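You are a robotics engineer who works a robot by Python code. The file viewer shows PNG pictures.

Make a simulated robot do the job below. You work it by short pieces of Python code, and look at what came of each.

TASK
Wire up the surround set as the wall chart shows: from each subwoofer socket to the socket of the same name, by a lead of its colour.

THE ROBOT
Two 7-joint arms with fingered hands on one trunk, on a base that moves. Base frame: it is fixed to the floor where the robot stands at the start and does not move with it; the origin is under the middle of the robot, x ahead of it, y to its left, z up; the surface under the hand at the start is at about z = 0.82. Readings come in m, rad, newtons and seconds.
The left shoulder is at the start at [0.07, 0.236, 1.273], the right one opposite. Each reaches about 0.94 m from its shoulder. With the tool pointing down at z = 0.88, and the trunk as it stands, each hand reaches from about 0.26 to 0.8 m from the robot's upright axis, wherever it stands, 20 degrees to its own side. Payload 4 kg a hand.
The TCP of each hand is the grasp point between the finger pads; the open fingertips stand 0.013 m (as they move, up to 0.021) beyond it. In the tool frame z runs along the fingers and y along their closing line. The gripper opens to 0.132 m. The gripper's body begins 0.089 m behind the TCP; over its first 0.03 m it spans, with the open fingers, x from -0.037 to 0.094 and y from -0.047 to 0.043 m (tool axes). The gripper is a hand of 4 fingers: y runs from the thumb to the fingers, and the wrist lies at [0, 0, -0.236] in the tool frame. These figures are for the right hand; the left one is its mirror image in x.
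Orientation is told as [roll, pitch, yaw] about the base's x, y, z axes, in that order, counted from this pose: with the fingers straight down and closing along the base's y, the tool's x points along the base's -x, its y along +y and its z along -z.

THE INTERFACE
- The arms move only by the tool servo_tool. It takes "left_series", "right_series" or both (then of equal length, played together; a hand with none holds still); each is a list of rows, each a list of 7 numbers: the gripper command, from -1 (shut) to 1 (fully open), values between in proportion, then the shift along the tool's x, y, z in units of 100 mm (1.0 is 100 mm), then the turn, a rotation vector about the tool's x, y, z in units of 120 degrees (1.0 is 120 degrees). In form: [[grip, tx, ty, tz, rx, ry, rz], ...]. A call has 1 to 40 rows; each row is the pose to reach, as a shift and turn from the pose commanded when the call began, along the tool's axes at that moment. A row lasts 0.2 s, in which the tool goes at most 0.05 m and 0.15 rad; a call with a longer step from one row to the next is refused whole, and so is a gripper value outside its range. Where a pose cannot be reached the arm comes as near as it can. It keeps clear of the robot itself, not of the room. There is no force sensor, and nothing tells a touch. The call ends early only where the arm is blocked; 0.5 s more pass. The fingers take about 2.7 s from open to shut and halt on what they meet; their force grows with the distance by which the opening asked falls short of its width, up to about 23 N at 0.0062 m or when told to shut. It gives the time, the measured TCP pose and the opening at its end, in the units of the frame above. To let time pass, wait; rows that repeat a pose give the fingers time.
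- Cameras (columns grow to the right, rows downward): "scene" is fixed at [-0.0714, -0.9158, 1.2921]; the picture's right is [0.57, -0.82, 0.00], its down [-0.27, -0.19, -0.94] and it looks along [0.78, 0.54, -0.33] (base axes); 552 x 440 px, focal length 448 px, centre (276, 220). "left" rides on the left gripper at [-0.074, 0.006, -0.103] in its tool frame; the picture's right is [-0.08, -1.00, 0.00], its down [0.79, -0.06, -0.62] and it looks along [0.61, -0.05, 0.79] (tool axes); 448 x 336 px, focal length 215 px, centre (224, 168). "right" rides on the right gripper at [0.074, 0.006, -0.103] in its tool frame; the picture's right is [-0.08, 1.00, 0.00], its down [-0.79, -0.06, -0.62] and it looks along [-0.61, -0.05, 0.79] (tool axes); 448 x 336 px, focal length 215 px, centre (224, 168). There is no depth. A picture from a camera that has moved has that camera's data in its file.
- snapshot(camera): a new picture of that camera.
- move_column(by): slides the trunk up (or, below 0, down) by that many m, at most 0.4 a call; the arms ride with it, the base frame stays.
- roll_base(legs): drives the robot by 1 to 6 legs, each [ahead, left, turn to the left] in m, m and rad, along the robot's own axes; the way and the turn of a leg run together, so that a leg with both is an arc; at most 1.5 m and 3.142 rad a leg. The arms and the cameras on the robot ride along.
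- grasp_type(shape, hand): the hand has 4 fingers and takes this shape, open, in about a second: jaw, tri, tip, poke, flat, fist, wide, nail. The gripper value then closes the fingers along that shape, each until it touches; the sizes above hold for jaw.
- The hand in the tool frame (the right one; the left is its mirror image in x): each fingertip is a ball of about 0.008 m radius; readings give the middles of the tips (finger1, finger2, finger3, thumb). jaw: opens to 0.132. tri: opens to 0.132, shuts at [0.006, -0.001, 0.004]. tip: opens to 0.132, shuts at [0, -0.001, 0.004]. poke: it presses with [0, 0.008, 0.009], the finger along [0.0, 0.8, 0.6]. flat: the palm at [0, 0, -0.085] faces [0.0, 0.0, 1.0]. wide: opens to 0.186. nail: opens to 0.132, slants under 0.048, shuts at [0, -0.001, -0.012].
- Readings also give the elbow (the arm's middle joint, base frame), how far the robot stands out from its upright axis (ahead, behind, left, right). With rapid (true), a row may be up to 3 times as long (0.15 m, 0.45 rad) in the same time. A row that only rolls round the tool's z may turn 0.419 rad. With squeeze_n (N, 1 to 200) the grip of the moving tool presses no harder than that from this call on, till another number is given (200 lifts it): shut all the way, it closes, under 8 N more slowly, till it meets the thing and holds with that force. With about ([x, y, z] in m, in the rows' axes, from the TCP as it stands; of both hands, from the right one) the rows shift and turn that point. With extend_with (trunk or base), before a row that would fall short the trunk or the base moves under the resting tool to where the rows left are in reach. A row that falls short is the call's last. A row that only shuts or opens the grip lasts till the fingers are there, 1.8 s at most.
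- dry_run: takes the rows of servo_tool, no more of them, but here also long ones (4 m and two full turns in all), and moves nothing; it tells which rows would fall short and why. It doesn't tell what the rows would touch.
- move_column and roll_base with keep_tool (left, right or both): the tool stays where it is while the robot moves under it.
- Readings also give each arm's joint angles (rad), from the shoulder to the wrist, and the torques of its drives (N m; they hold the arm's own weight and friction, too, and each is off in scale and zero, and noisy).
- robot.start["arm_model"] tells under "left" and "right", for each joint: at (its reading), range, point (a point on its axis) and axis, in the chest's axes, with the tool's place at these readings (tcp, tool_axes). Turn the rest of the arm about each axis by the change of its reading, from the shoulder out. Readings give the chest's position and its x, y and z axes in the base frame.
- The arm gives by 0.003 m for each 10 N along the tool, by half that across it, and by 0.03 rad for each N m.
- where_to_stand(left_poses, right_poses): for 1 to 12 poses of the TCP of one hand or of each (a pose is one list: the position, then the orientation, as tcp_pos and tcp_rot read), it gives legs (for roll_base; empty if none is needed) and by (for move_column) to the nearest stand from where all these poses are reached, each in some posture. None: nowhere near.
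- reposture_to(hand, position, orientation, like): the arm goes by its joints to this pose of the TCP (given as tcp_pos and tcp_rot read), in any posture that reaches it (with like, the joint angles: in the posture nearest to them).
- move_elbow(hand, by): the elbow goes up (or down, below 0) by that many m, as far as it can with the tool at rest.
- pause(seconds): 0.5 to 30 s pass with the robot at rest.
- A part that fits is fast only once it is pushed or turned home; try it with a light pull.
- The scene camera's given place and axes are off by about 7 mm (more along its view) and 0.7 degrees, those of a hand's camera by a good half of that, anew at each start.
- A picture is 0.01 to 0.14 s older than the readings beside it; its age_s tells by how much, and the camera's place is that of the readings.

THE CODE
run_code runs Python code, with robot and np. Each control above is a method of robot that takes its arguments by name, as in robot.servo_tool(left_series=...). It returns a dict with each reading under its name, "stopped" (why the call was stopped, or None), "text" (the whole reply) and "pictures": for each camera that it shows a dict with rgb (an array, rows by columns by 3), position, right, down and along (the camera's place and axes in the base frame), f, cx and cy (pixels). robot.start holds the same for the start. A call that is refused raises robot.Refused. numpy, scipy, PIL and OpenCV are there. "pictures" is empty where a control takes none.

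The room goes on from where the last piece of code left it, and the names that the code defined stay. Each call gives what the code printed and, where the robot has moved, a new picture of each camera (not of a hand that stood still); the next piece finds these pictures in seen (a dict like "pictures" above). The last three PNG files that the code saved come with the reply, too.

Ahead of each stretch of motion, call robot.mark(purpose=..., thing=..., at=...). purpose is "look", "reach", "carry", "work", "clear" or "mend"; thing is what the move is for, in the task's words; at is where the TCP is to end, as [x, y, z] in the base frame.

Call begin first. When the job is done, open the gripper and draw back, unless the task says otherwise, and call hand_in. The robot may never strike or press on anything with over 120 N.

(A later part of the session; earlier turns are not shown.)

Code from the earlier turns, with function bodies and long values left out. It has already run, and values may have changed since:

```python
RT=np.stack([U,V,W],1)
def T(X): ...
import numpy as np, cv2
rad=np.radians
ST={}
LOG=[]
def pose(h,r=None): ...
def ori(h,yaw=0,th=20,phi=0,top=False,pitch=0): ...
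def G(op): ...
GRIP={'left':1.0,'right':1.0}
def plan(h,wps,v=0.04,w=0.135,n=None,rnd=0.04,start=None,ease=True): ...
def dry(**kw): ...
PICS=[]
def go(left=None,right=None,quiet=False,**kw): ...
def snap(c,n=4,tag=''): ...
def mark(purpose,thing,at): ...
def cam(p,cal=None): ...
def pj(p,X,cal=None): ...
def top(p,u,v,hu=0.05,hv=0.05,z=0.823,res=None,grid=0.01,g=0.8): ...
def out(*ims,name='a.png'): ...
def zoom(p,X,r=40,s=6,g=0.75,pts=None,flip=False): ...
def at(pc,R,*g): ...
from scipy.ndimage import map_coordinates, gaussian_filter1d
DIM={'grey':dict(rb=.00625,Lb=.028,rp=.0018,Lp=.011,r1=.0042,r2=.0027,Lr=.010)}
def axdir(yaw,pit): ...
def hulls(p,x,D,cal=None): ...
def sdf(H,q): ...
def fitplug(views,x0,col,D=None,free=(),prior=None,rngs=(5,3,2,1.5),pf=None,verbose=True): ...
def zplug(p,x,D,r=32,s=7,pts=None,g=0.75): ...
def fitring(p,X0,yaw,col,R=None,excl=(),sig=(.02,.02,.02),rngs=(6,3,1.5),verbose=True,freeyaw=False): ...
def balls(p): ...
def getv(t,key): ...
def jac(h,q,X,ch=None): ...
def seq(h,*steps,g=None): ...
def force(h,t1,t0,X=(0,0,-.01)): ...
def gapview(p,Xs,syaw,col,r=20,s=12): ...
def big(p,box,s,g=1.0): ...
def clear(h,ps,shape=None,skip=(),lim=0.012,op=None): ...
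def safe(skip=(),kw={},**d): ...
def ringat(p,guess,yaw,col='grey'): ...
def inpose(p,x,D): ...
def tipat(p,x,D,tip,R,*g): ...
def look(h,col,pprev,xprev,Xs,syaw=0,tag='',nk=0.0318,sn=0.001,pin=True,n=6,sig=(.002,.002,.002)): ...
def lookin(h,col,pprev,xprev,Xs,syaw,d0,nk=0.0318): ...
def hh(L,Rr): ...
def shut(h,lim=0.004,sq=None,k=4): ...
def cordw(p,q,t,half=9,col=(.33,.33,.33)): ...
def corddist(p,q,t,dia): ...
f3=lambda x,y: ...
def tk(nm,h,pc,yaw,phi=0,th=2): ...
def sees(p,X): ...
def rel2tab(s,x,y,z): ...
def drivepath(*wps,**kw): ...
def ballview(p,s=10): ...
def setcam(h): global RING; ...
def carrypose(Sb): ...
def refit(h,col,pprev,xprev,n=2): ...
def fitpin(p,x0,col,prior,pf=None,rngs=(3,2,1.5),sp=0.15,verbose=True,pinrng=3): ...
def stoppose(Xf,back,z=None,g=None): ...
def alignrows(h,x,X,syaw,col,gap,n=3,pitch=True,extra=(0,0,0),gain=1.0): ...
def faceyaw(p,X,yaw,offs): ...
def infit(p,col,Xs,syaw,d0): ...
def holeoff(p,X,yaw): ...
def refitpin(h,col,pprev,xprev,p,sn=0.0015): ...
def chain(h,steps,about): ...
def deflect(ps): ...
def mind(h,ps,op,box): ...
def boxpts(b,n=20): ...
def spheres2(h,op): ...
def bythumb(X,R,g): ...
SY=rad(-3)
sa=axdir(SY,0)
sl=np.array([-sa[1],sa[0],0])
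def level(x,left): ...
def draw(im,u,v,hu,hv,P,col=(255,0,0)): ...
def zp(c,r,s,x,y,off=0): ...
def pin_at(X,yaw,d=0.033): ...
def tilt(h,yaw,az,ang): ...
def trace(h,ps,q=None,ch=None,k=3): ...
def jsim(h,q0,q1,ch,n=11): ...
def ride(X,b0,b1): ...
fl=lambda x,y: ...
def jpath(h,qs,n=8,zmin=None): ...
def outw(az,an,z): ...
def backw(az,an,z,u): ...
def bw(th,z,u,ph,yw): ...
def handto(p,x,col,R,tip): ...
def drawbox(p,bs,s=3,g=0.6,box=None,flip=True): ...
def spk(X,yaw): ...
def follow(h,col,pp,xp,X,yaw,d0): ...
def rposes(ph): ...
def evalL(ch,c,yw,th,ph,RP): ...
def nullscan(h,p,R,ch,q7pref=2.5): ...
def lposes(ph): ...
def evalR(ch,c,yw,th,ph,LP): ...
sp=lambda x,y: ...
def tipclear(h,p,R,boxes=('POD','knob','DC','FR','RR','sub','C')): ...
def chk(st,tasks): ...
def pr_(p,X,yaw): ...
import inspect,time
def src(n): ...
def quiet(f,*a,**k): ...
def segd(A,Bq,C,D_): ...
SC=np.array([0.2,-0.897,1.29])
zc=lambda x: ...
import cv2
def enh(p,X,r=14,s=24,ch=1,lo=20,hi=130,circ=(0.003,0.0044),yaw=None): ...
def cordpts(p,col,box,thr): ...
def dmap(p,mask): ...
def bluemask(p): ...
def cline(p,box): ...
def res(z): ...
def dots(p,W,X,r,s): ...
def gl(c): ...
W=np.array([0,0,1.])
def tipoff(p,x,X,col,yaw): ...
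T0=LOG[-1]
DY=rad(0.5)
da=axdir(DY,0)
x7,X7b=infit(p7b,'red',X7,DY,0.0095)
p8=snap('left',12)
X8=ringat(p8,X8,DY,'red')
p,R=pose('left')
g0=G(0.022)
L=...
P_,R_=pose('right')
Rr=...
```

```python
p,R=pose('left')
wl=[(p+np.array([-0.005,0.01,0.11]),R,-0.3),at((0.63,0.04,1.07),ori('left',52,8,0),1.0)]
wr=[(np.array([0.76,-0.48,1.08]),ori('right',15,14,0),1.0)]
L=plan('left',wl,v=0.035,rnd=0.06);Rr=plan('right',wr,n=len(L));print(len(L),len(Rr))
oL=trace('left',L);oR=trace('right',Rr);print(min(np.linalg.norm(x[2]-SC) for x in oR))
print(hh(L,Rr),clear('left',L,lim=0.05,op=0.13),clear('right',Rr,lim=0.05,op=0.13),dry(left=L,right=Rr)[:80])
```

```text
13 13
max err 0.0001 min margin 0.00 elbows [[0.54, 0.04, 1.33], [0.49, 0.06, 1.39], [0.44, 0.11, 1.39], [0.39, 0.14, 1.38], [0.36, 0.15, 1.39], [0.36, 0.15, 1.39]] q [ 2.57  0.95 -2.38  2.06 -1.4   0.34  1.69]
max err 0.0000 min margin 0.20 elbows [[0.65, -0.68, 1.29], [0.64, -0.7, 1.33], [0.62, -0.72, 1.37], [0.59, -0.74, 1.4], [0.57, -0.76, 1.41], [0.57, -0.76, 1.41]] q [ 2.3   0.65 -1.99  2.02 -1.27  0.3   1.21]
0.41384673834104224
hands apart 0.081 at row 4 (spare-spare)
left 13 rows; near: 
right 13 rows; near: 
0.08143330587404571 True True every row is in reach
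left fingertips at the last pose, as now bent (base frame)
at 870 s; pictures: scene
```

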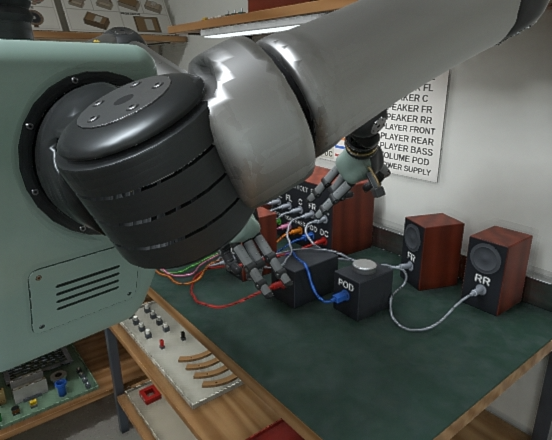

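```python
wl=[(p+np.array([-0.005,0.01,0.10]),R,-0.3),at((0.62,0.05,1.04),ori('left',52,8,0),1.0)]
L=plan('left',wl,v=0.035,rnd=0.06);Rr=plan('right',wr,n=len(L))
if hh(L,Rr)>0.035 and clear('left',L,lim=0.05,op=0.13):
    mark('clear','surround set',L[-1][0]);safe(left=L,right=Rr)
    time.sleep(.5);pl=snap('left',12);pr=snap('right',12);sA=snap('scene',12)
    out(big(pl,(0,0,448,336),3),name='a.png');out(big(pr,(0,0,448,336),3),name='b.png');out(big(sA,(170,160,552,350),4)[::-1,::-1].copy(),name='c.png')
```

```text
hands apart 0.082 at row 4 (spare-spare)
left 13 rows; near: 
left 13 rows; near: 
right 13 rows; near: 
t 873.9 rows 13 err mm [-0.1  3.7 -1.4] deg [-0.07  0.06 -0.02]
left tcp [0.6229 0.0535 1.0265] z [ 0.085  0.108 -0.99 ] y [ 0.788 -0.616  0.   ] open 0.1264 q [ 2.49  1.06 -2.34  2.1  -1.44  0.24  1.67] elbow [0.35 0.17 1.36]
t 873.9 rows 13 err mm [-0.2 -0.1  1.2] deg [-0.38 -0.08  0.01]
right tcp [ 0.7598 -0.4801  1.0812] z [ 0.235  0.056 -0.97 ] y [-0.259  0.966 -0.007] open 0.1282 q [ 2.33  0.64 -2.01  2.03 -1.26  0.31  1.23] elbow [ 0.57 -0.76  1.42]
at 874 s; pictures: scene, right, left, a.png, b.png, c.png
```

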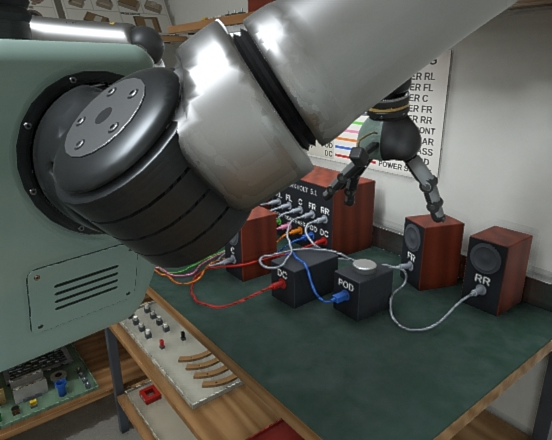

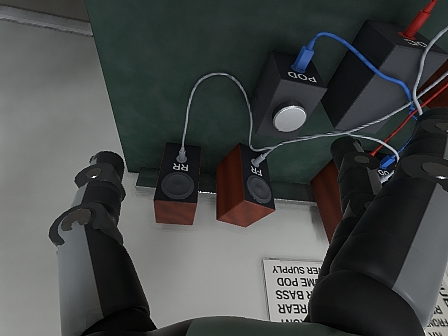

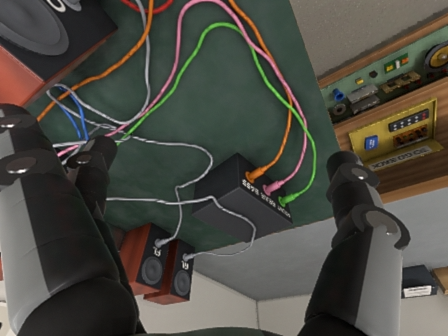

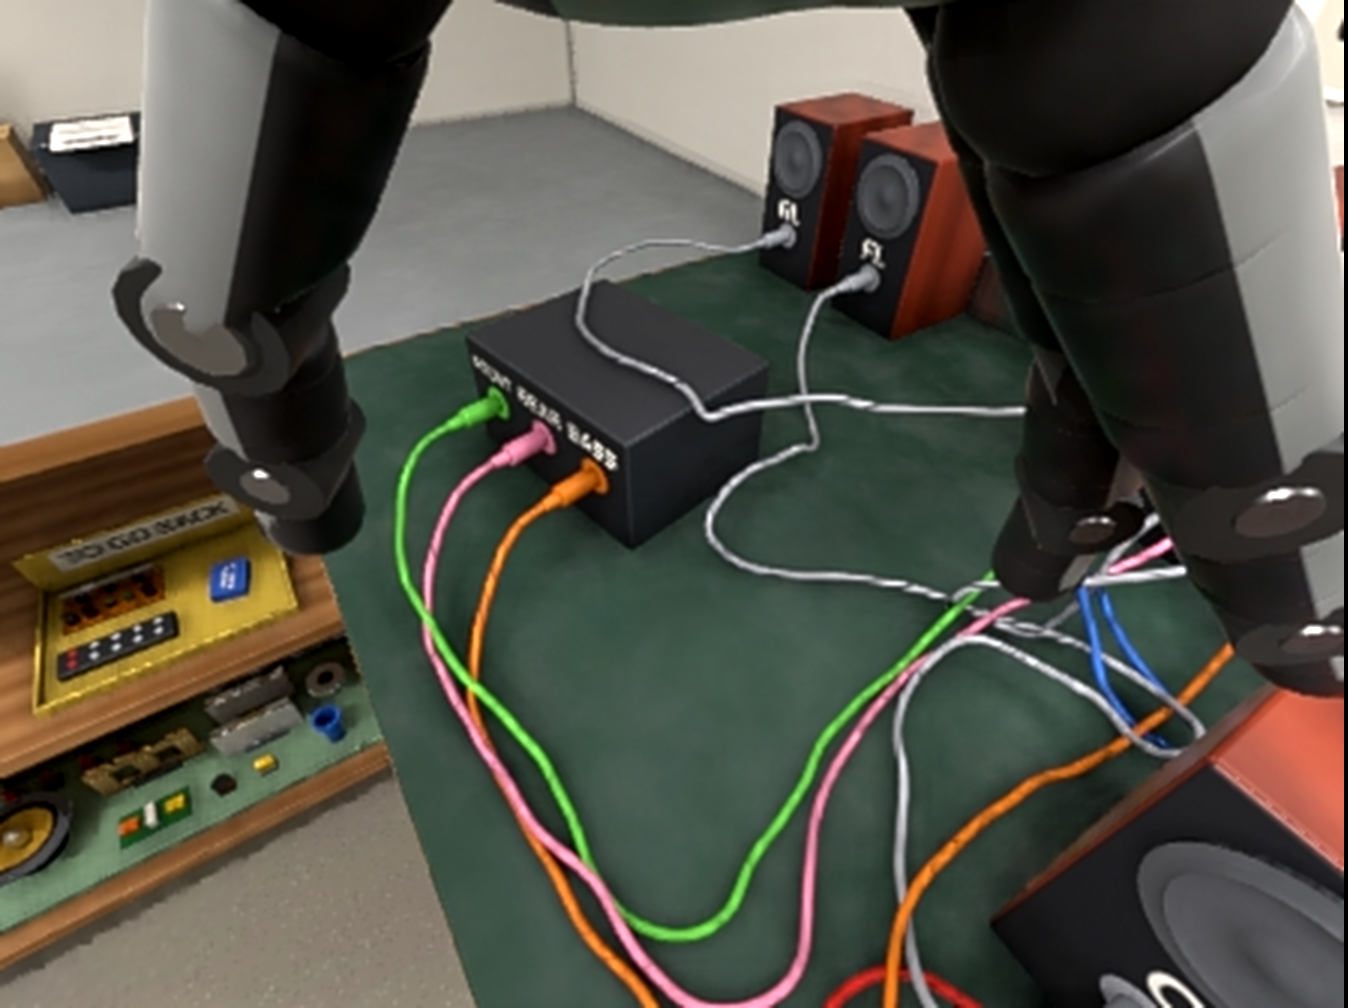

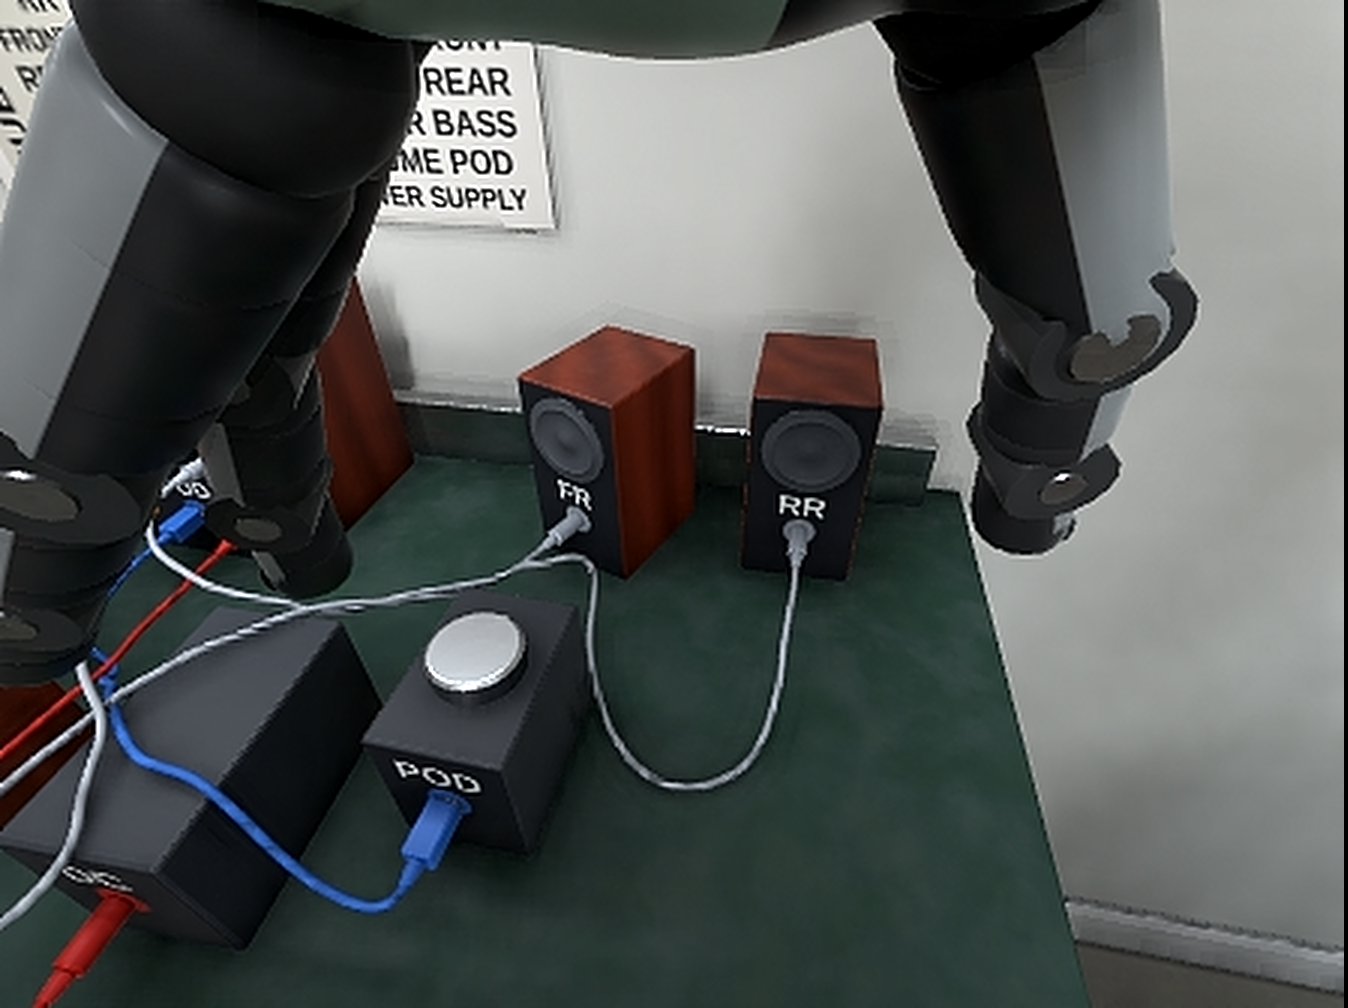

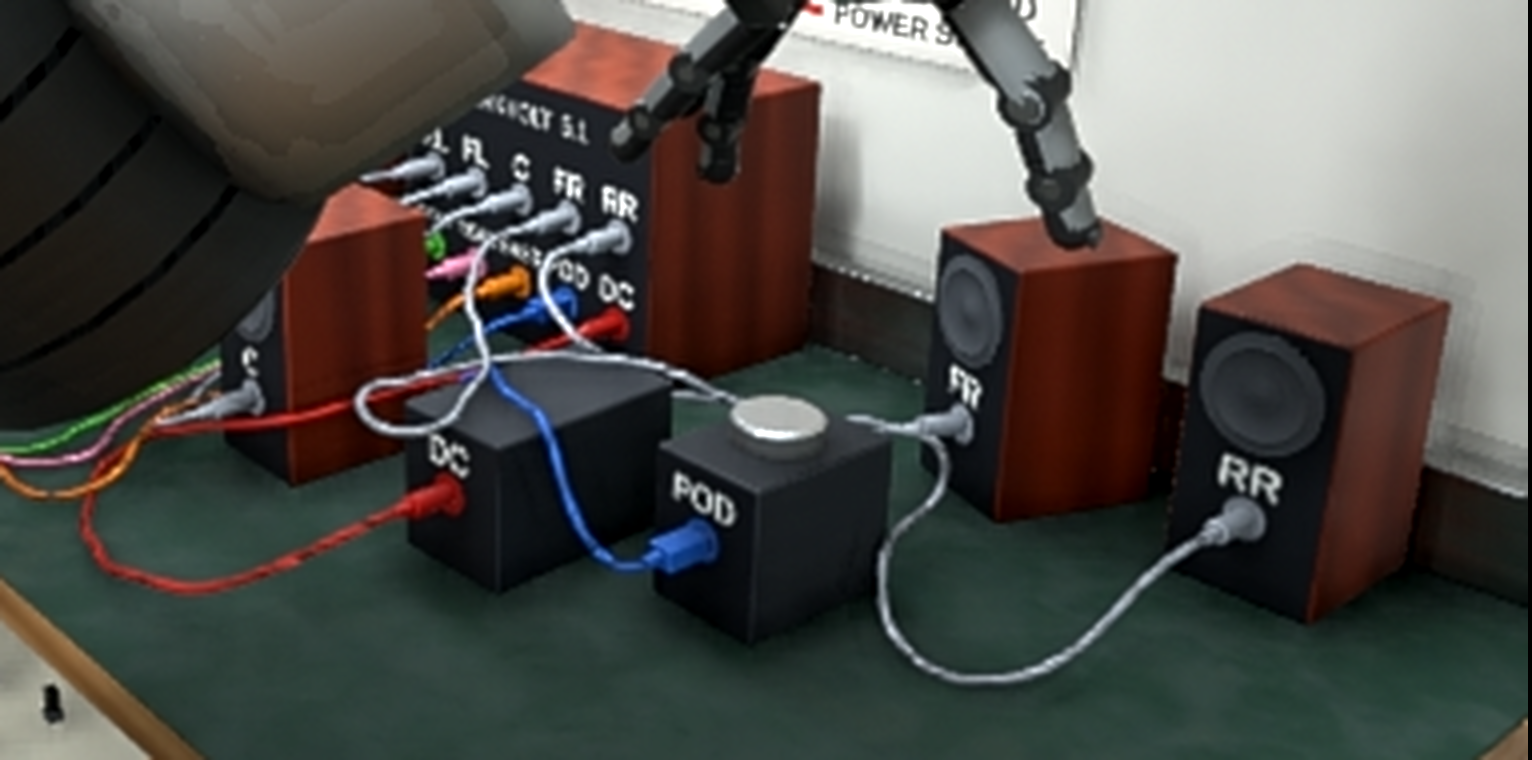

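```python
def cz(p,x,y,r,s,flip=True):
    if flip: x,y=447-x/3,335-y/3
    x,y=int(x),int(y);x0,y0=max(x-r,0),max(y-r,0);I=p['rgb'][y0:y0+2*r,x0:x0+2*r]
    I=(255*(I/255.)**0.75).astype(np.uint8);I=cv2.resize(I,None,fx=s,fy=s,interpolation=cv2.INTER_CUBIC);return I[::-1,::-1].copy() if flip else I
out(cz(pl,545,440,34,9),cz(pl,825,255,28,11),name='a.png')
out(cz(pr,570,525,16,12),cz(pr,797,540,16,12),cz(pr,440,830,20,10),cz(pr,105,925,22,9),name='b.png')
s0=robot.start['pictures']['scene']['rgb']
A_=cv2.resize(s0[160:350,170:552],None,fx=2.6,fy=2.6,interpolation=cv2.INTER_CUBIC);B_=cv2.resize(sA['rgb'][160:350,170:552],None,fx=2.6,fy=2.6,interpolation=cv2.INTER_CUBIC)
out(np.vstack([A_,B_]),name='c.png')
print(ST['left_opening'],ST['right_opening'])
```

```text
0.1264 0.1282
at 874 s; pictures: a.png, b.png, c.png
```

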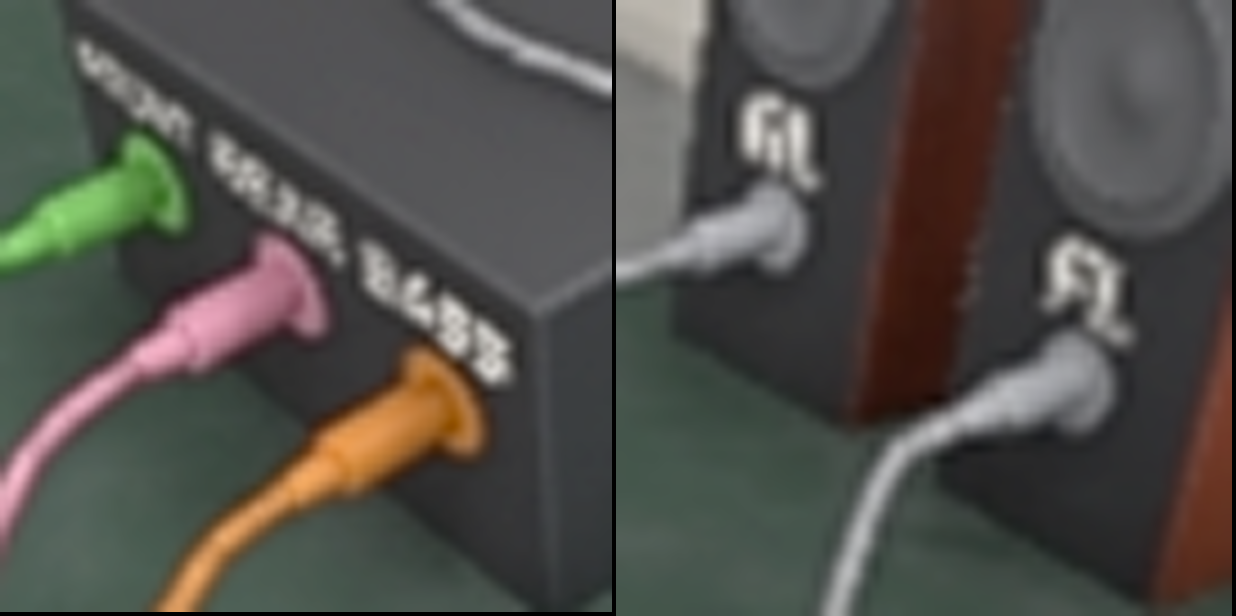

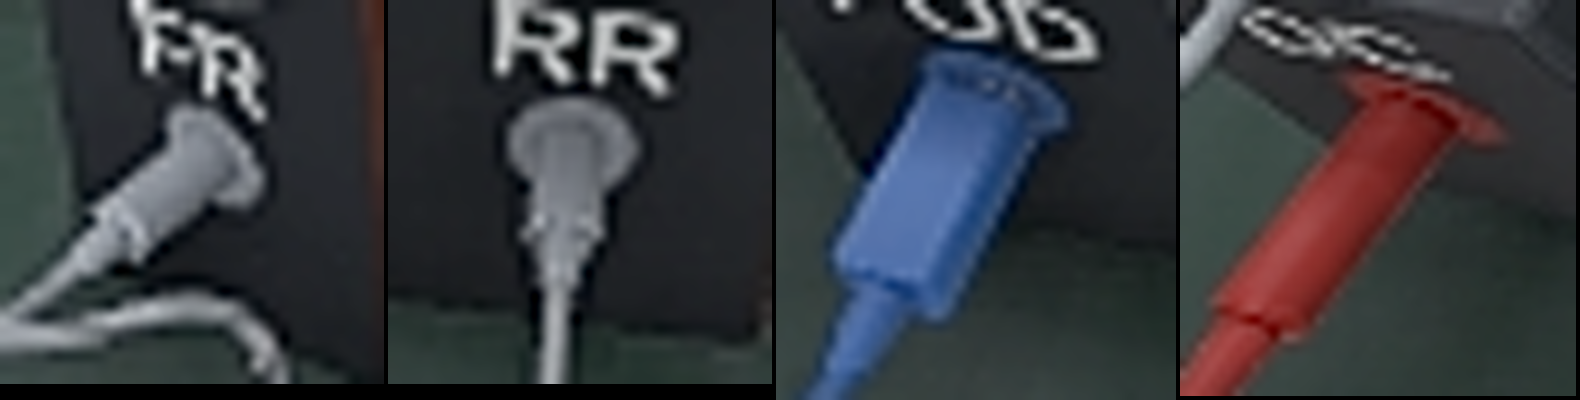

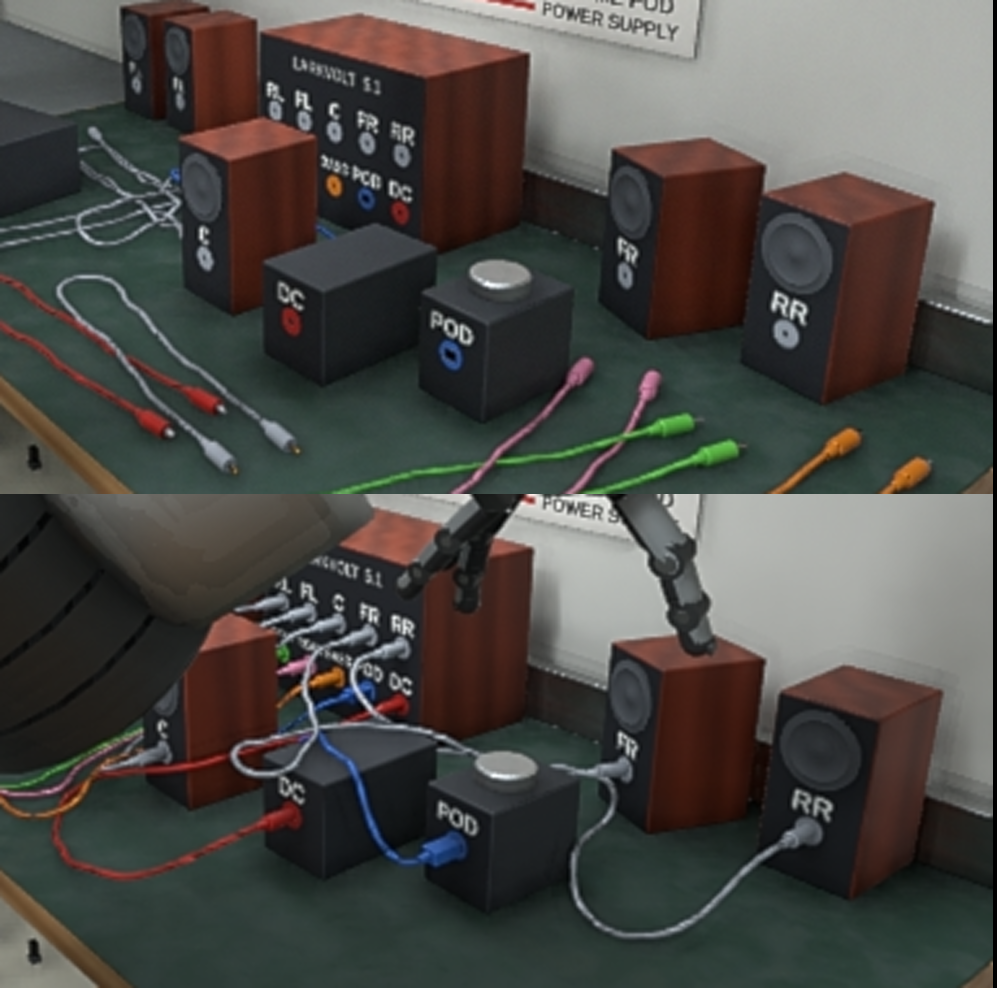

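```python
XP=np.array([0.7965,-0.364,0.865]);cand=[]
for p_ in PICS:
    if p_.get('cam') not in('left','right') or 'pose' not in p_: continue
    o_,M_=cam(p_);c_=(XP-o_)@M_
    if c_[2]<0.05 or c_[2]>0.33: continue
    q_=pj(p_,XP)
    if 15<q_[0]<433 and 15<q_[1]<321 and o_[0]<0.79: cand.append((p_['id'],p_['cam'][0],round(float(np.linalg.norm(XP-o_)),2),round(float(np.degrees(np.arcsin((XP-o_)[0]/np.linalg.norm(XP-o_))))),p_))
print([c_[:4] for c_ in cand])
```

```text
[(4, 'r', 0.32, 33), (7, 'r', 0.33, 33), (19, 'l', 0.37, 34), (24, 'r', 0.33, 34), (25, 'l', 0.36, 30), (26, 'l', 0.36, 29), (27, 'l', 0.35, 28), (28, 'r', 0.33, 33), (31, 'l', 0.35, 27), (32, 'l', 0.35, 27), (34, 'l', 0.35, 27), (35, 'l', 0.35, 26), (36, 'l', 0.35, 27), (37, 'l', 0.35, 27), (38, 'l', 0.41, 29), (64, 'l', 0.17, 57), (67, 'l', 0.17, 56), (68, 'l', 0.17, 55), (69, 'l', 0.16, 54), (70, 'l', 0.16, 52), (72, 'l', 0.15, 52), (73, 'l', 0.15, 48), (74, 'l', 0.15, 46), (75, 'l', 0.15, 46), (76, 'l', 0.15, 47), (86, 'r', 0.36, 29), (94, 'r', 0.36, 29), (97, 'r', 0.36, 29), (100, 'r', 0.36, 29), (232, 'r', 0.27, 69), (236, 'r', 0.27, 69), (243, 'r', 0.26, 71), (246, 'r', 0.26, 71), (247, 'r', 0.26, 71), (251, 'l', 0.31, 15), (258, 'l', 0.35, 28), (304, 'r', 0.33, 42), (314, 'l', 0.26, 50), (315, 'l', 0.26, 50), (317, 'l', 0.26, 50), (319, 'l', 0.24, 55), (320, 'l', 0.25, 53), (322, 'r', 0.35, 41), (325, 'r', 0.35, 41), (332, 'r', 0.23, 55), (334, 'r', 0.23, 55), (337, 'r', 0.23, 52), (371, 'l', 0.28, 17), (509, 'r', 0.29, 18), (511, 'l', 0.37, 27), (551, 'l', 0.28, 36), (554, 'l', 0.28, 37), (555, 'l', 0.28, 30), (612, 'l', 0.32, 34), (616, 'l', 0.32, 34), (617, 'l', 0.33, 56), (623, 'l', 0.26, 54), (625, 'l', 0.25, 54), (626, 'l', 0.24, 53), (627, 'l', 0.24, 52), (628, 'l', 0.23, 53), (629, 'l',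 0.23, 52), (630, 'l', 0.24, 53), (631, 'l', 0.24, 53), (632, 'l', 0.31, 55), (636, 'r', 0.35, 22)]
at 874 s; pictures: none, as the robot has not moved
```

```python
byid={p_['id']:p_ for p_ in PICS}
ims=[]
for i_ in (86,100,251,371,509,554,616,636):
    p_=byid[i_];o_,M_=cam(p_);d_=((XP-o_)@M_)[2];r_=int(0.028*215/d_);ims.append(cv2.resize(zoom(p_,XP-[0.01,0,0],r_,10),(460,460),interpolation=cv2.INTER_AREA))
    cv2.putText(ims[-1],str(i_),(5,25),0,0.8,(255,255,0),2)
out(np.vstack([np.hstack(ims[:4]),np.hstack(ims[4:])]))
```

```text
at 874 s; pictures: a.png
```

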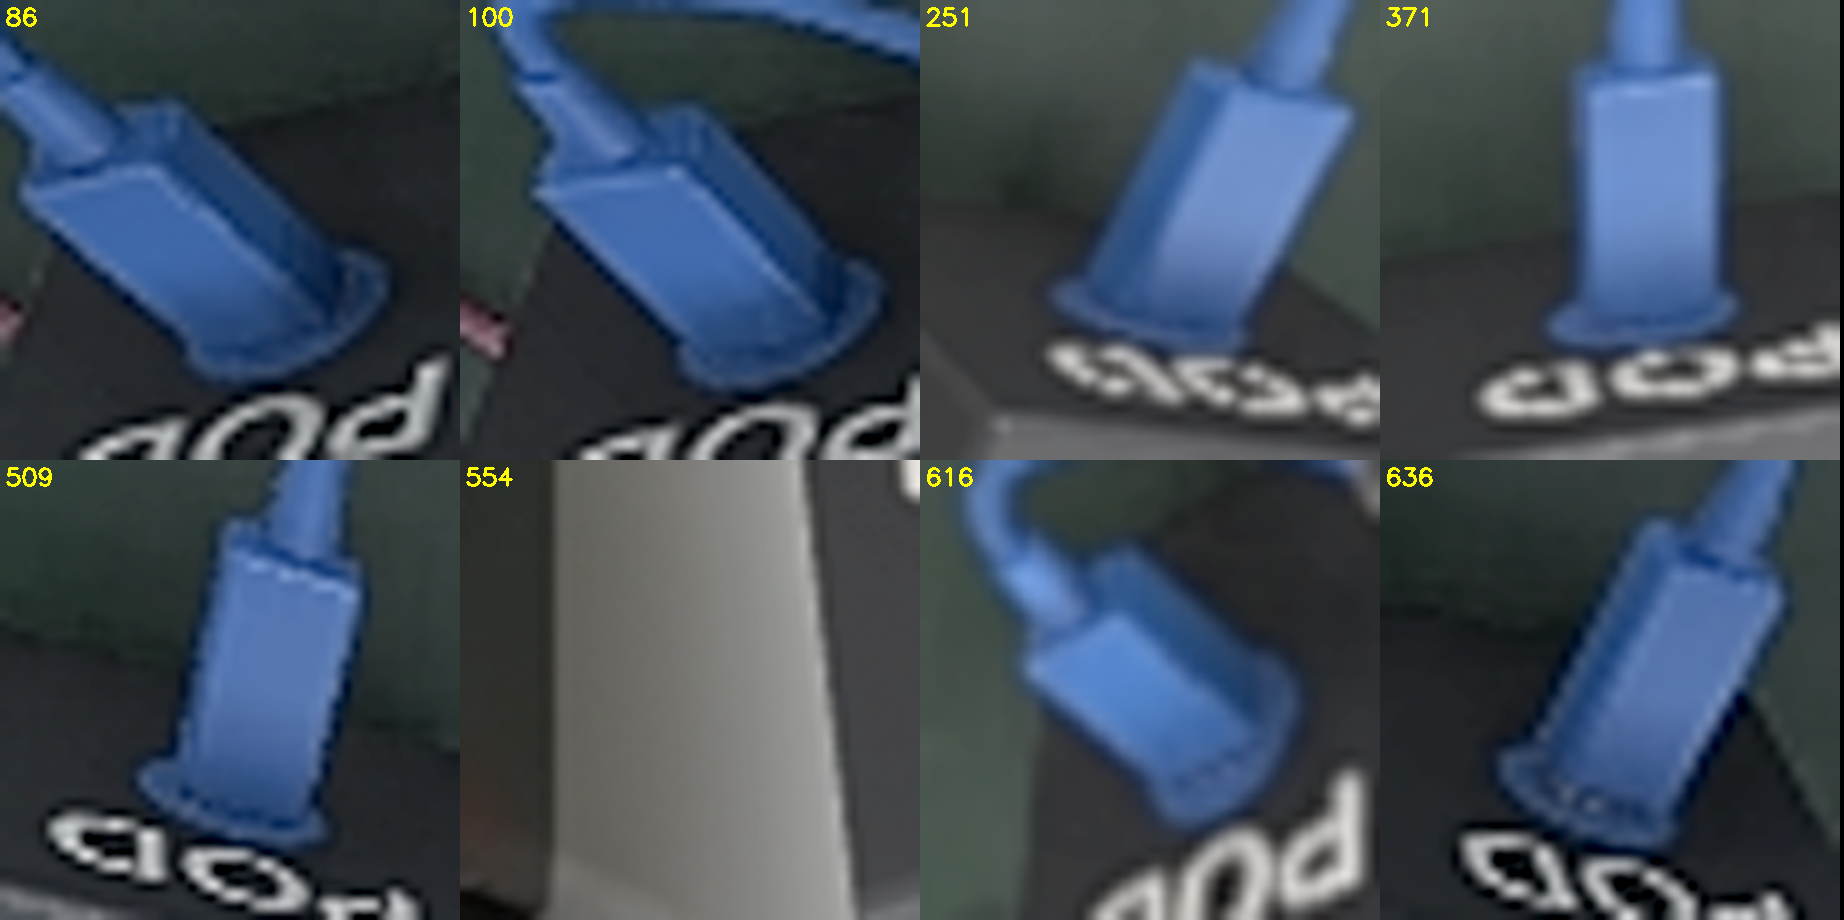

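```python
def bluegap(p_,X0,yaw,verbose=True):
    setcam(p_['cam']);D=DIM['blue'];a=axdir(yaw,0);l=np.array([-a[1],a[0],0]);X=X0.copy()
    # coarse: shift the whole model to the blue blob
    x,_=fitplug([p_],np.r_[X,yaw,0,0],'blue',prior=[.006,.006,.0005,.03,.02,.02],rngs=(6,4,2,1.5),verbose=False);X=x[:3].copy()
    for k in range(3):
        X,e=fitring(p_,X,yaw,'blue',excl=hulls(p_,x,D),sig=(.003,.003,.0003),rngs=(3,2,1.5),verbose=False)
        def pf(x):
            ax=axdir(*x[3:5]);m=x[:3]+ax*((X-x[:3])@a)/(ax@a)-X;return np.r_[m@l/.0003,m[2]/.0003]
        x,_=fitplug([p_],x,'blue',prior=[.006,.006,.006,.05,.03,.03],pf=pf,rngs=(2,1.5),verbose=False)
    print(p_['id'],p_['cam'],'gap %.1f mm'%((X-x[:3])@a*1e3),'ring',X.round(4),'ypr',np.degrees(x[3:]).round(1),len(e));return x,X
ims=[]
for i_ in (86,100,251,371,509,511,551,612,616,636):
    try:
        x_,X_=bluegap(byid[i_],XP,0.0)
        if i_ in (100,371,509,616,636): ims.append(cv2.resize(zplug(byid[i_],x_,DIM['blue'],24,10),(400,400),interpolation=cv2.INTER_AREA))
    except Exception as ex: print(i_,ex)
out(*ims)
```

```text
86 right gap 0.3 mm ring [ 0.7971 -0.3668  0.8649] ypr [ 3.3 -0.2 -0.7] 6
100 right gap 0.2 mm ring [ 0.7991 -0.3639  0.8649] ypr [-2.   1.6 -1.9] 6
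251 left gap 0.8 mm ring [ 0.7948 -0.3622  0.8649] ypr [-5.8 -0.4  1.5] 9
371 left gap 0.6 mm ring [ 0.7951 -0.3627  0.8649] ypr [-4.5 -0.1  3.7] 17
509 right gap 0.6 mm ring [ 0.7966 -0.3626  0.8649] ypr [-4.5 -0.2  3.1] 15
511 index -1 is out of bounds for axis 0 with size 0
551 left gap 1.1 mm ring [ 0.8049 -0.3688  0.8653] ypr [-0.2  0.2  0. ] 6
612 left gap 3.2 mm ring [ 0.7956 -0.3642  0.8651] ypr [-6.1  1.3 -0.5] 11
616 left gap 2.2 mm ring [ 0.7964 -0.3648  0.8651] ypr [-6.3  1.6 -0.6] 7
636 right gap 2.0 mm ring [ 0.7976 -0.3629  0.8649] ypr [-4.  -0.2  3.1] 9
at 874 s; pictures: none, as the robot has not moved
```

```python
def prof(p_,z,v0,v1,u0,u1,wt,yaw=0,vc=-0.364):
    us=np.arange(u0,u1,0.0001);I=p_['rgb'].astype(float)@np.array(wt);o=[]
    for v in np.linspace(v0,v1,9):
        q=np.array([pj(p_,np.array([u-(v-vc)*np.tan(rad(yaw)),v,z])) for u in us]);o.append(map_coordinates(I,[q[:,1],q[:,0]],order=3))
    return us,np.mean(o,0)
rows_=[];rows2=[]
for i_ in (100,251,371,509,616,636):
    p_=byid[i_]
    a_=top(p_,0.785,-0.364,0.03,0.018,z=0.8704,grid=0.01,res=0.00012,g=0.8);b_=top(p_,0.798,-0.364,0.015,0.045,z=0.9043,grid=0.01,res=0.0003,g=0.6)
    w_=300;rows_.append(cv2.resize(a_,(w_,500)));rows2.append(cv2.resize(b_,(w_,100)));cv2.putText(rows_[-1],str(i_),(200,480),0,0.8,(255,255,0),2)
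out(np.vstack([np.hstack(rows2),np.hstack(rows_)]))
```

```text
at 874 s; pictures: a.png
```

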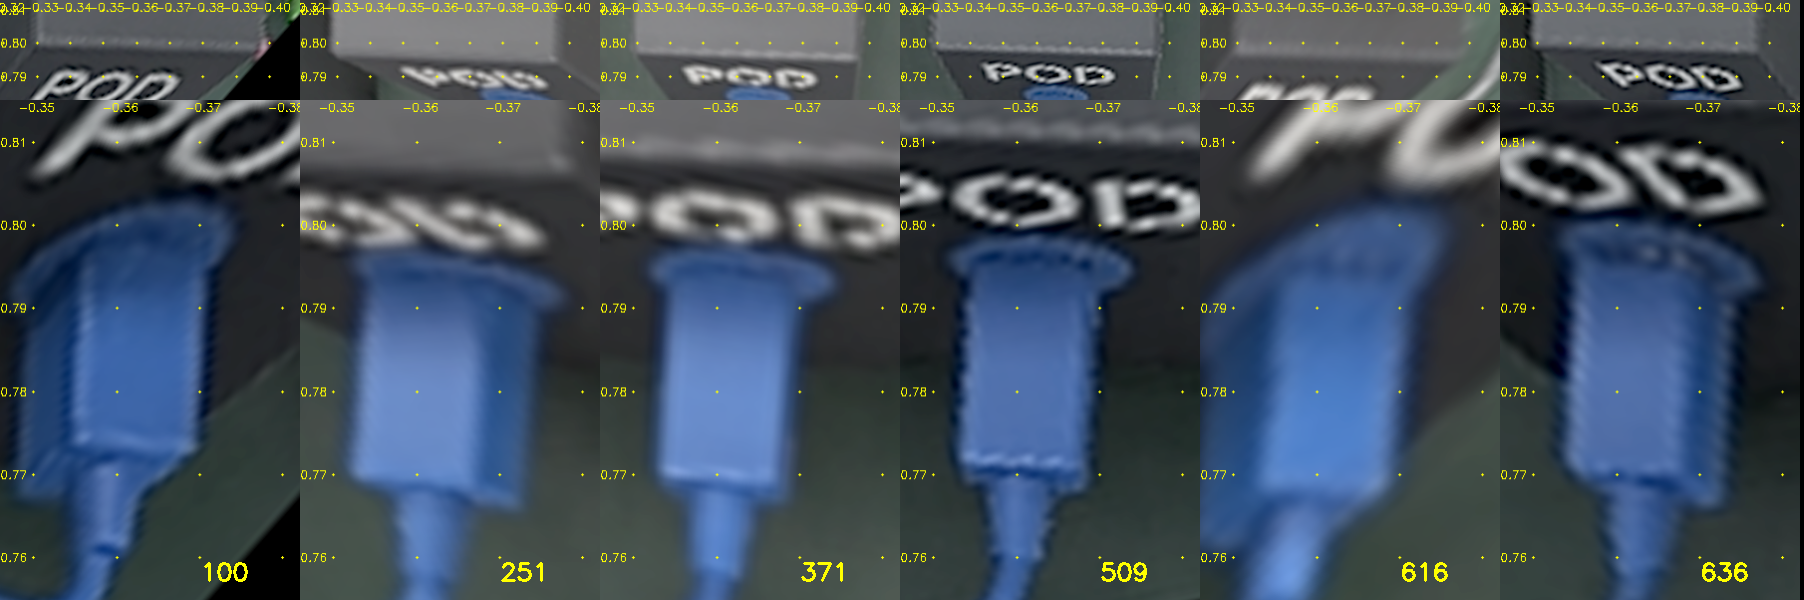

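```python
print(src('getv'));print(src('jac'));print(LOG[-1][:900])
idx=[]
for i_,t_ in enumerate(LOG):
    try: P_=T(getv(t_,'left_tcp_pos'))
    except Exception as ex: continue
    if abs(P_[1]+0.365)<0.012 and 0.72<P_[0]<0.78 and P_[2]<0.88: idx.append((i_,P_.round(4)))
print(idx)
```

```text
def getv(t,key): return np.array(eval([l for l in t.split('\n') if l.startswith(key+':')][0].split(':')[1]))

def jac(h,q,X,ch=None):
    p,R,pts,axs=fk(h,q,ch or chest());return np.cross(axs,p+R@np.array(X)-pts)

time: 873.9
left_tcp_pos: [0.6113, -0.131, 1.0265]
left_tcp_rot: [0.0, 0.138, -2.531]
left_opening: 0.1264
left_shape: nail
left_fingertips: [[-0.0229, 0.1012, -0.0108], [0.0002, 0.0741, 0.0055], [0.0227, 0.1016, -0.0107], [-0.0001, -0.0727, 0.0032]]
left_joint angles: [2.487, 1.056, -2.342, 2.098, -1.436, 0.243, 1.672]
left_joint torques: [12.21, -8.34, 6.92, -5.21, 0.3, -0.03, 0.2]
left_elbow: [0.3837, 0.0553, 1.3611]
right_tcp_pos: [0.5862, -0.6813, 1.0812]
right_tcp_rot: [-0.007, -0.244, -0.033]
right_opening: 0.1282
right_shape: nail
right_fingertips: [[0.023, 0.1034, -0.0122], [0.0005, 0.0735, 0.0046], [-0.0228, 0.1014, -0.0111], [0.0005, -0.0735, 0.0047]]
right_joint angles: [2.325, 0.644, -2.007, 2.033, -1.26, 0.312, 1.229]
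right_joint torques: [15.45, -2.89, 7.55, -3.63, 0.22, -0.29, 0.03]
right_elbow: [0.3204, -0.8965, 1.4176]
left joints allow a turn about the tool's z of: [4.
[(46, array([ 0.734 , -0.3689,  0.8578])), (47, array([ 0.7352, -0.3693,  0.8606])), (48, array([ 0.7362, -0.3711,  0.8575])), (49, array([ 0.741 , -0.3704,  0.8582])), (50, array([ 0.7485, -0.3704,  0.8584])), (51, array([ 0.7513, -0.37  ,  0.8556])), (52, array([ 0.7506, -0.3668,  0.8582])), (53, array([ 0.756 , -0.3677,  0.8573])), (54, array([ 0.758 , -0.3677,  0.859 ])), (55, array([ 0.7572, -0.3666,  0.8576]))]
at 874 s; pictures: none, as the robot has not moved
```

```python
def chest_of(t_): return T(getv(t_,'chest position')),RT.T@getv(t_,'chest axes').T
def force_at(h,t1,t0,X=(0,0,-.01)):
    q=getv(t1,h+'_joint angles');dt=getv(t1,h+'_joint torques')-getv(t0,h+'_joint torques');sg=np.array([.6,.6,.4,.4,.12,.12,.08])
    J=jac(h,q,X,chest_of(t1));return np.linalg.lstsq(J/sg[:,None],-dt/sg,rcond=None)[0]
for i_ in range(48,58):
    print(i_,T(getv(LOG[i_],'left_tcp_pos')).round(4),getv(LOG[i_],'left_opening'),force_at('left',LOG[i_],LOG[49]).round(1),'right',T(getv(LOG[i_],'right_tcp_pos')).round(3))
print([(p_['id'],p_['cam'][0],p_['pose'][0].round(3).tolist()) for p_ in PICS[-26:] if 'pose' in p_])
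out(*[cv2.resize(byid[i_]['rgb'][110:260,140:310],None,fx=2.6,fy=2.6,interpolation=cv2.INTER_CUBIC) for i_ in (72,73,74,75)])
```

```text
48 [ 0.7362 -0.3711  0.8575] 0.0 [3.2 2.2 0.7] right [ 0.922 -0.368  0.853]
49 [ 0.741  -0.3704  0.8582] 0.0 [0. 0. 0.] right [ 0.921 -0.368  0.854]
50 [ 0.7485 -0.3704  0.8584] 0.0 [-2.1 -0.8 -2.2] right [ 0.921 -0.368  0.854]
51 [ 0.7513 -0.37    0.8556] 0.0 [-10.9  -1.2  -0.4] right [ 0.92  -0.368  0.854]
52 [ 0.7506 -0.3668  0.8582] 0.0 [-3.4 -3.7 -3.7] right [ 0.92  -0.369  0.854]
53 [ 0.756  -0.3677  0.8573] 0.0 [-8.8 -3.1 -1.4] right [ 0.92  -0.369  0.854]
54 [ 0.758  -0.3677  0.859 ] 0.0 [-18.3  -1.4   0.4] right [ 0.92  -0.369  0.856]
55 [ 0.7572 -0.3666  0.8576] 0.0 [ 4.2 -3.9 -2.9] right [ 0.923 -0.368  0.853]
56 [0.7085 0.0823 1.0723] 0.0594 [ 1.8 -1.7  1.7] right [ 0.862 -0.52   0.983]
57 [0.915  0.0104 0.9372] 0.026 [-4.5  0.4 28.2] right [ 0.859 -0.519  0.982]
[(612, 'l', [0.672, -0.251, 0.962]), (614, 'r', [0.924, -0.277, 1.033]), (616, 'l', [0.672, -0.251, 0.964]), (617, 'l', [0.577, -0.263, 0.848]), (618, 'r', [0.913, -0.28, 0.963]), (620, 'l', [0.577, -0.262, 0.817]), (621, 'l', [0.578, -0.262, 0.816]), (622, 'l', [0.577, -0.261, 0.839]), (623, 'l', [0.661, -0.249, 0.857]), (625, 'l', [0.678, -0.25, 0.858]), (626, 'l', [0.685, -0.249, 0.861]), (627, 'l', [0.691, -0.248, 0.858]), (628, 'l', [0.698, -0.25, 0.858]), (629, 'l', [0.697, -0.249, 0.859]), (630, 'l', [0.697, -0.249, 0.86]), (631, 'l', [0.695, -0.248, 0.86]), (632, 'l', [0.631, -0.251, 0.909]), (633, 'r', [0.908, -0.281, 1.033]), (635, 'l', [0.623, 0.053, 1.026]), (636, 'r', [0.76, -0.48, 1.081])]
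at 874 s; pictures: a.png
```

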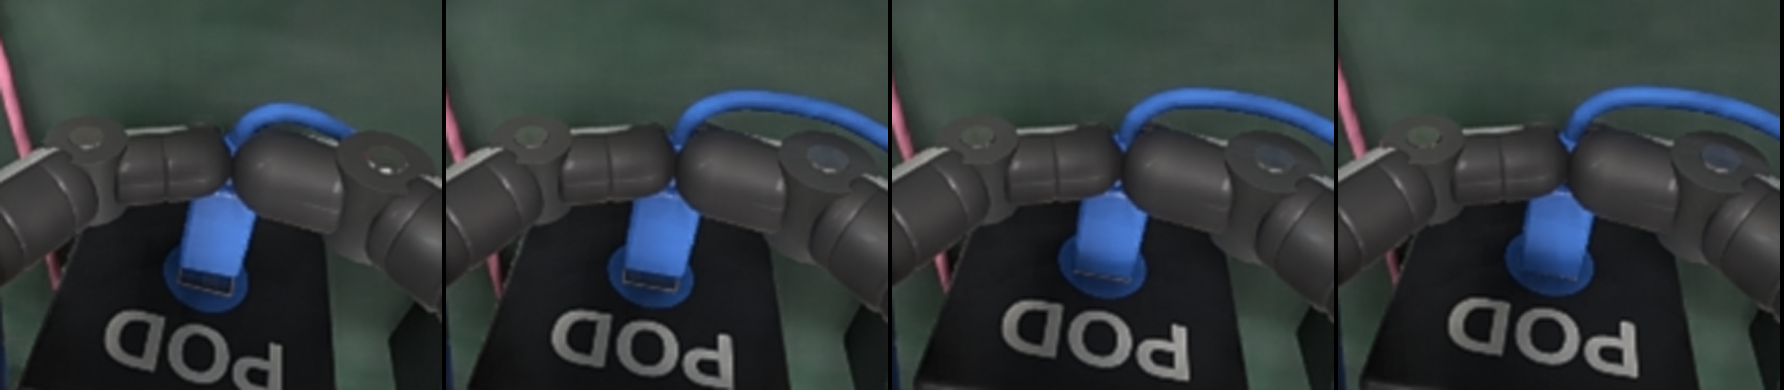

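```python
def seat(p_,col,X0,yaw,sig=.004):
    setcam(p_['cam']);D=DIM[col];a=axdir(yaw,0);l=np.array([-a[1],a[0],0]);n=6 if 'hw' in D else 5
    x,_=fitplug([p_],np.r_[X0,yaw,0,0][:n],col,prior=[sig,sig,.0005,.03,.02,.02][:n],rngs=(4,2,1.5),verbose=False);X=x[:3].copy()
    for k in range(3):
        X,e=fitring(p_,X,yaw,col,excl=hulls(p_,x,D)+balls(p_),sig=(.002,.002,.0003),rngs=(2.5,1.5),verbose=False)
        def pf(x):
            ax=axdir(*x[3:5]);m=x[:3]+ax*((X-x[:3])@a)/(ax@a)-X;return np.r_[m@l/.0003,m[2]/.0003]
        x,_=fitplug([p_],x,col,prior=[.006,.006,.006,.05,.02,.03][:n],pf=pf,rngs=(2,1.5),verbose=False)
    return (X-x[:3])@a*1e3,x,X,len(e)
XRR0=np.array([0.9635,-0.1262,0.9262])
subs={nm_:(c_,XRR0+sl*0.05*k_-W*dz_) for dz_,row_ in ((0,[('RR','grey'),('FR','grey'),('C','grey'),('FL','grey'),('RL','grey')]),(0.06,[('DC','red'),('POD','blue'),('BASS','orange'),('REAR','pink'),('FRONT','green')])) for k_,(nm_,c_) in enumerate(row_)}
print([(p_['id'],p_['cam'][0],p_['pose'][0].round(3).tolist()) for p_ in PICS if 'pose' in p_ and 606<p_['id']<612])
for i_ in (608,610,614,633):
    if 'pose' not in byid[i_]: continue
    o_=[]
    for nm_,(c_,X0_) in subs.items():
        try:
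            g_,x_,X_,n_=seat(byid[i_],c_,X0_,SY);o_.append('%s %.1f(%d)'%(nm_,g_,n_))
        except Exception as ex: o_.append(nm_+' -')
    print(i_,', '.join(o_))
out(top(byid[633],0.945,-0.06,0.035,0.11,z=0.866,grid=0.01,res=0.00018),top(byid[633],0.945,-0.06,0.035,0.11,z=0.926,grid=0.01,res=0.00018)[:, 300:],name='a.png')
out(big(byid[610],(170,90,448,200),6),name='b.png')
```

```text
[(607, 'l', [0.933, -0.126, 0.919]), (608, 'l', [0.933, -0.126, 0.919]), (610, 'l', [0.909, -0.142, 1.003])]
608 RR 0.3(53), FR -2.6(0), C 0.3(38), FL 0.8(48), RL -, DC -0.5(36), POD 2.4(20), BASS 0.3(45), REAR 1.2(46), FRONT -3.0(19)
610 RR 1.4(44), FR 1.2(44), C 0.9(44), FL 0.7(44), RL -3.2(33), DC -1.4(35), POD 2.0(12), BASS -2.7(37), REAR -3.9(32), FRONT -2.9(24)
614 RR -2.2(30), FR 2.7(15), C 4.1(30), FL -0.0(0), RL -2.1(5), DC -2.3(29), POD -, BASS -7.5(19), REAR 0.1(10), FRONT -3.3(8)
633 RR -2.5(29), FR -2.0(27), C -2.5(12), FL -5.0(16), RL -9.3(0), DC -2.6(29), POD -, BASS 1.2(17), REAR 2.9(11), FRONT -5.3(11)
at 874 s; pictures: b.png
```

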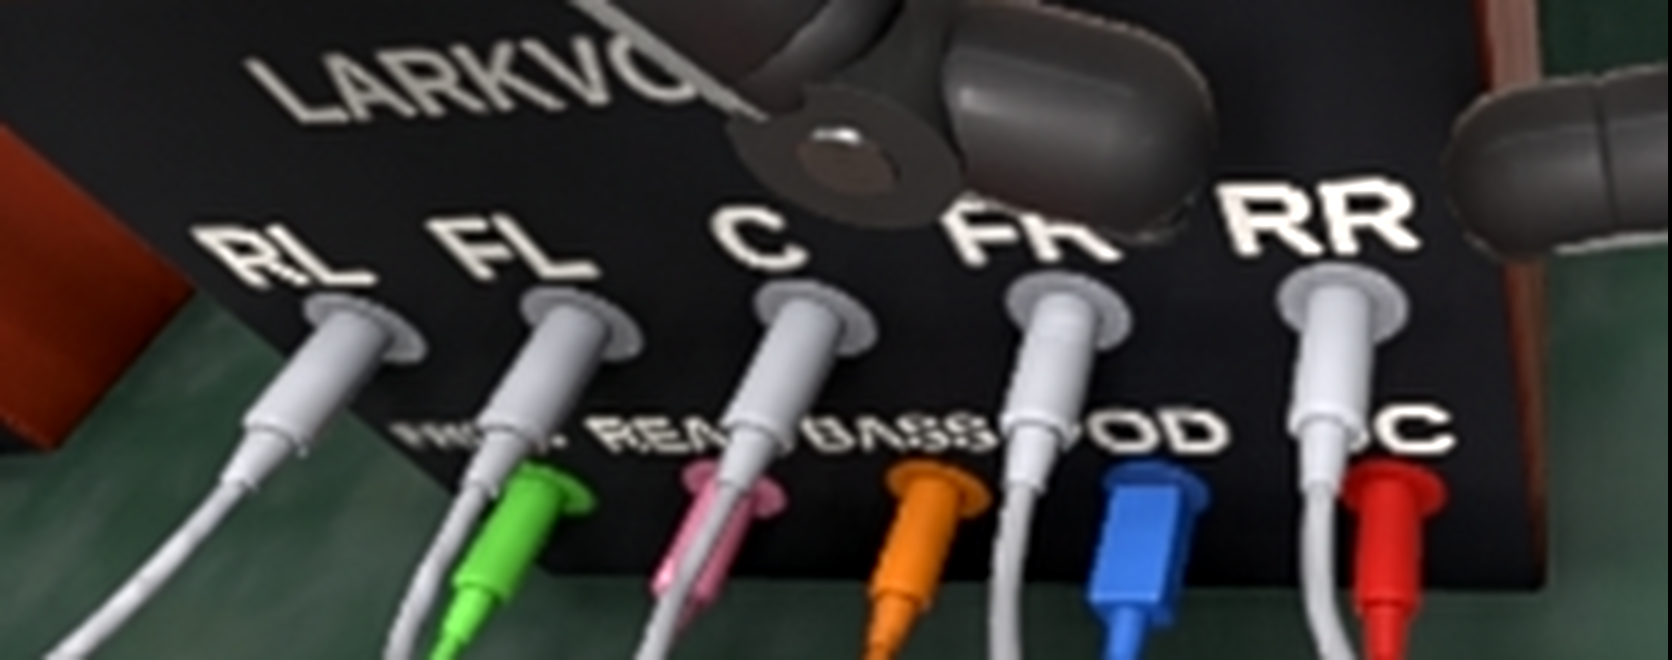

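```python
XB=subs['POD'][1];cand=[]
for p_ in PICS:
    if p_.get('cam') not in('left','right') or 'pose' not in p_ or p_['id']<56: continue
    o_,M_=cam(p_);c_=(XB-o_)@M_
    if c_[2]<0.05 or c_[2]>0.27: continue
    q_=pj(p_,XB);an=np.degrees(np.arcsin((XB-o_)[0]/np.linalg.norm(XB-o_)))
    if 15<q_[0]<433 and 15<q_[1]<321 and 0<an<42 and not any(sdf(H,np.array([q_,pj(p_,XB-sa*0.025)])).min()<3 for H in balls(p_)): cand.append((p_['id'],p_['cam'][0],round(float(np.linalg.norm(XB-o_)),2),round(float(an))))
print(cand)
```

```text
[(82, 'l', 0.26, 29), (209, 'l', 0.3, 40), (341, 'r', 0.2, 41), (342, 'r', 0.2, 38), (343, 'r', 0.19, 37), (344, 'r', 0.19, 37), (345, 'r', 0.19, 37), (346, 'r', 0.19, 37), (347, 'r', 0.19, 37), (348, 'r', 0.19, 36), (349, 'r', 0.19, 36), (350, 'r', 0.19, 36), (351, 'r', 0.19, 36), (352, 'r', 0.19, 38), (353, 'r', 0.19, 38), (354, 'r', 0.22, 37), (384, 'r', 0.23, 33), (385, 'r', 0.23, 30), (386, 'r', 0.22, 29), (387, 'r', 0.22, 30), (388, 'r', 0.22, 30), (389, 'r', 0.22, 29), (390, 'r', 0.22, 29), (391, 'r', 0.22, 28), (392, 'r', 0.22, 29), (428, 'r', 0.23, 32), (429, 'r', 0.22, 29), (430, 'r', 0.22, 28), (431, 'r', 0.22, 29), (432, 'r', 0.22, 29), (433, 'r', 0.22, 29), (439, 'r', 0.3, 40), (442, 'r', 0.3, 40), (444, 'r', 0.3, 40), (445, 'r', 0.2, 38), (446, 'r', 0.2, 36), (447, 'r', 0.2, 36), (448, 'r', 0.19, 35), (449, 'r', 0.19, 36), (450, 'r', 0.19, 36), (451, 'r', 0.19, 36), (462, 'l', 0.26, 27), (463, 'l', 0.26, 25), (464, 'l', 0.26, 24), (465, 'l', 0.25, 23), (466, 'l', 0.25, 24), (467, 'l', 0.25, 24), (468, 'l', 0.25, 25), (570, 'l', 0.25, 34), (589, 'l', 0.19, 37), (590, 'l', 0.19, 38), (591, 'l', 0.27, 32), (600, 'l', 0.26, 36), (604, 'l', 0.2, 36), (605, 'l', 0.2, 35), (606, 'l', 0.2, 36), (607, 'l', 0.2, 36), (608, 'l', 0.2, 36)]
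at 874 s; pictures: none, as the robot has not moved
```

```python
ims=[]
for i_ in (82,392,433,466,570,591,608,610):
    p_=byid[i_];a_=top(p_,0.953,-0.076,0.03,0.018,z=0.8714,grid=0.01,res=0.00012,g=0.75);ims.append(cv2.resize(a_,(240,400)));cv2.putText(ims[-1],str(i_),(170,390),0,0.8,(255,255,0),2)
ims2=[cv2.resize(zoom(byid[i_],XB-sa*0.012,22,10,g=0.7),(480,480)) for i_ in (466,608,614,633)]
out(np.vstack([np.hstack(ims),np.hstack(ims2)]))
```

```text
at 874 s; pictures: a.png
```

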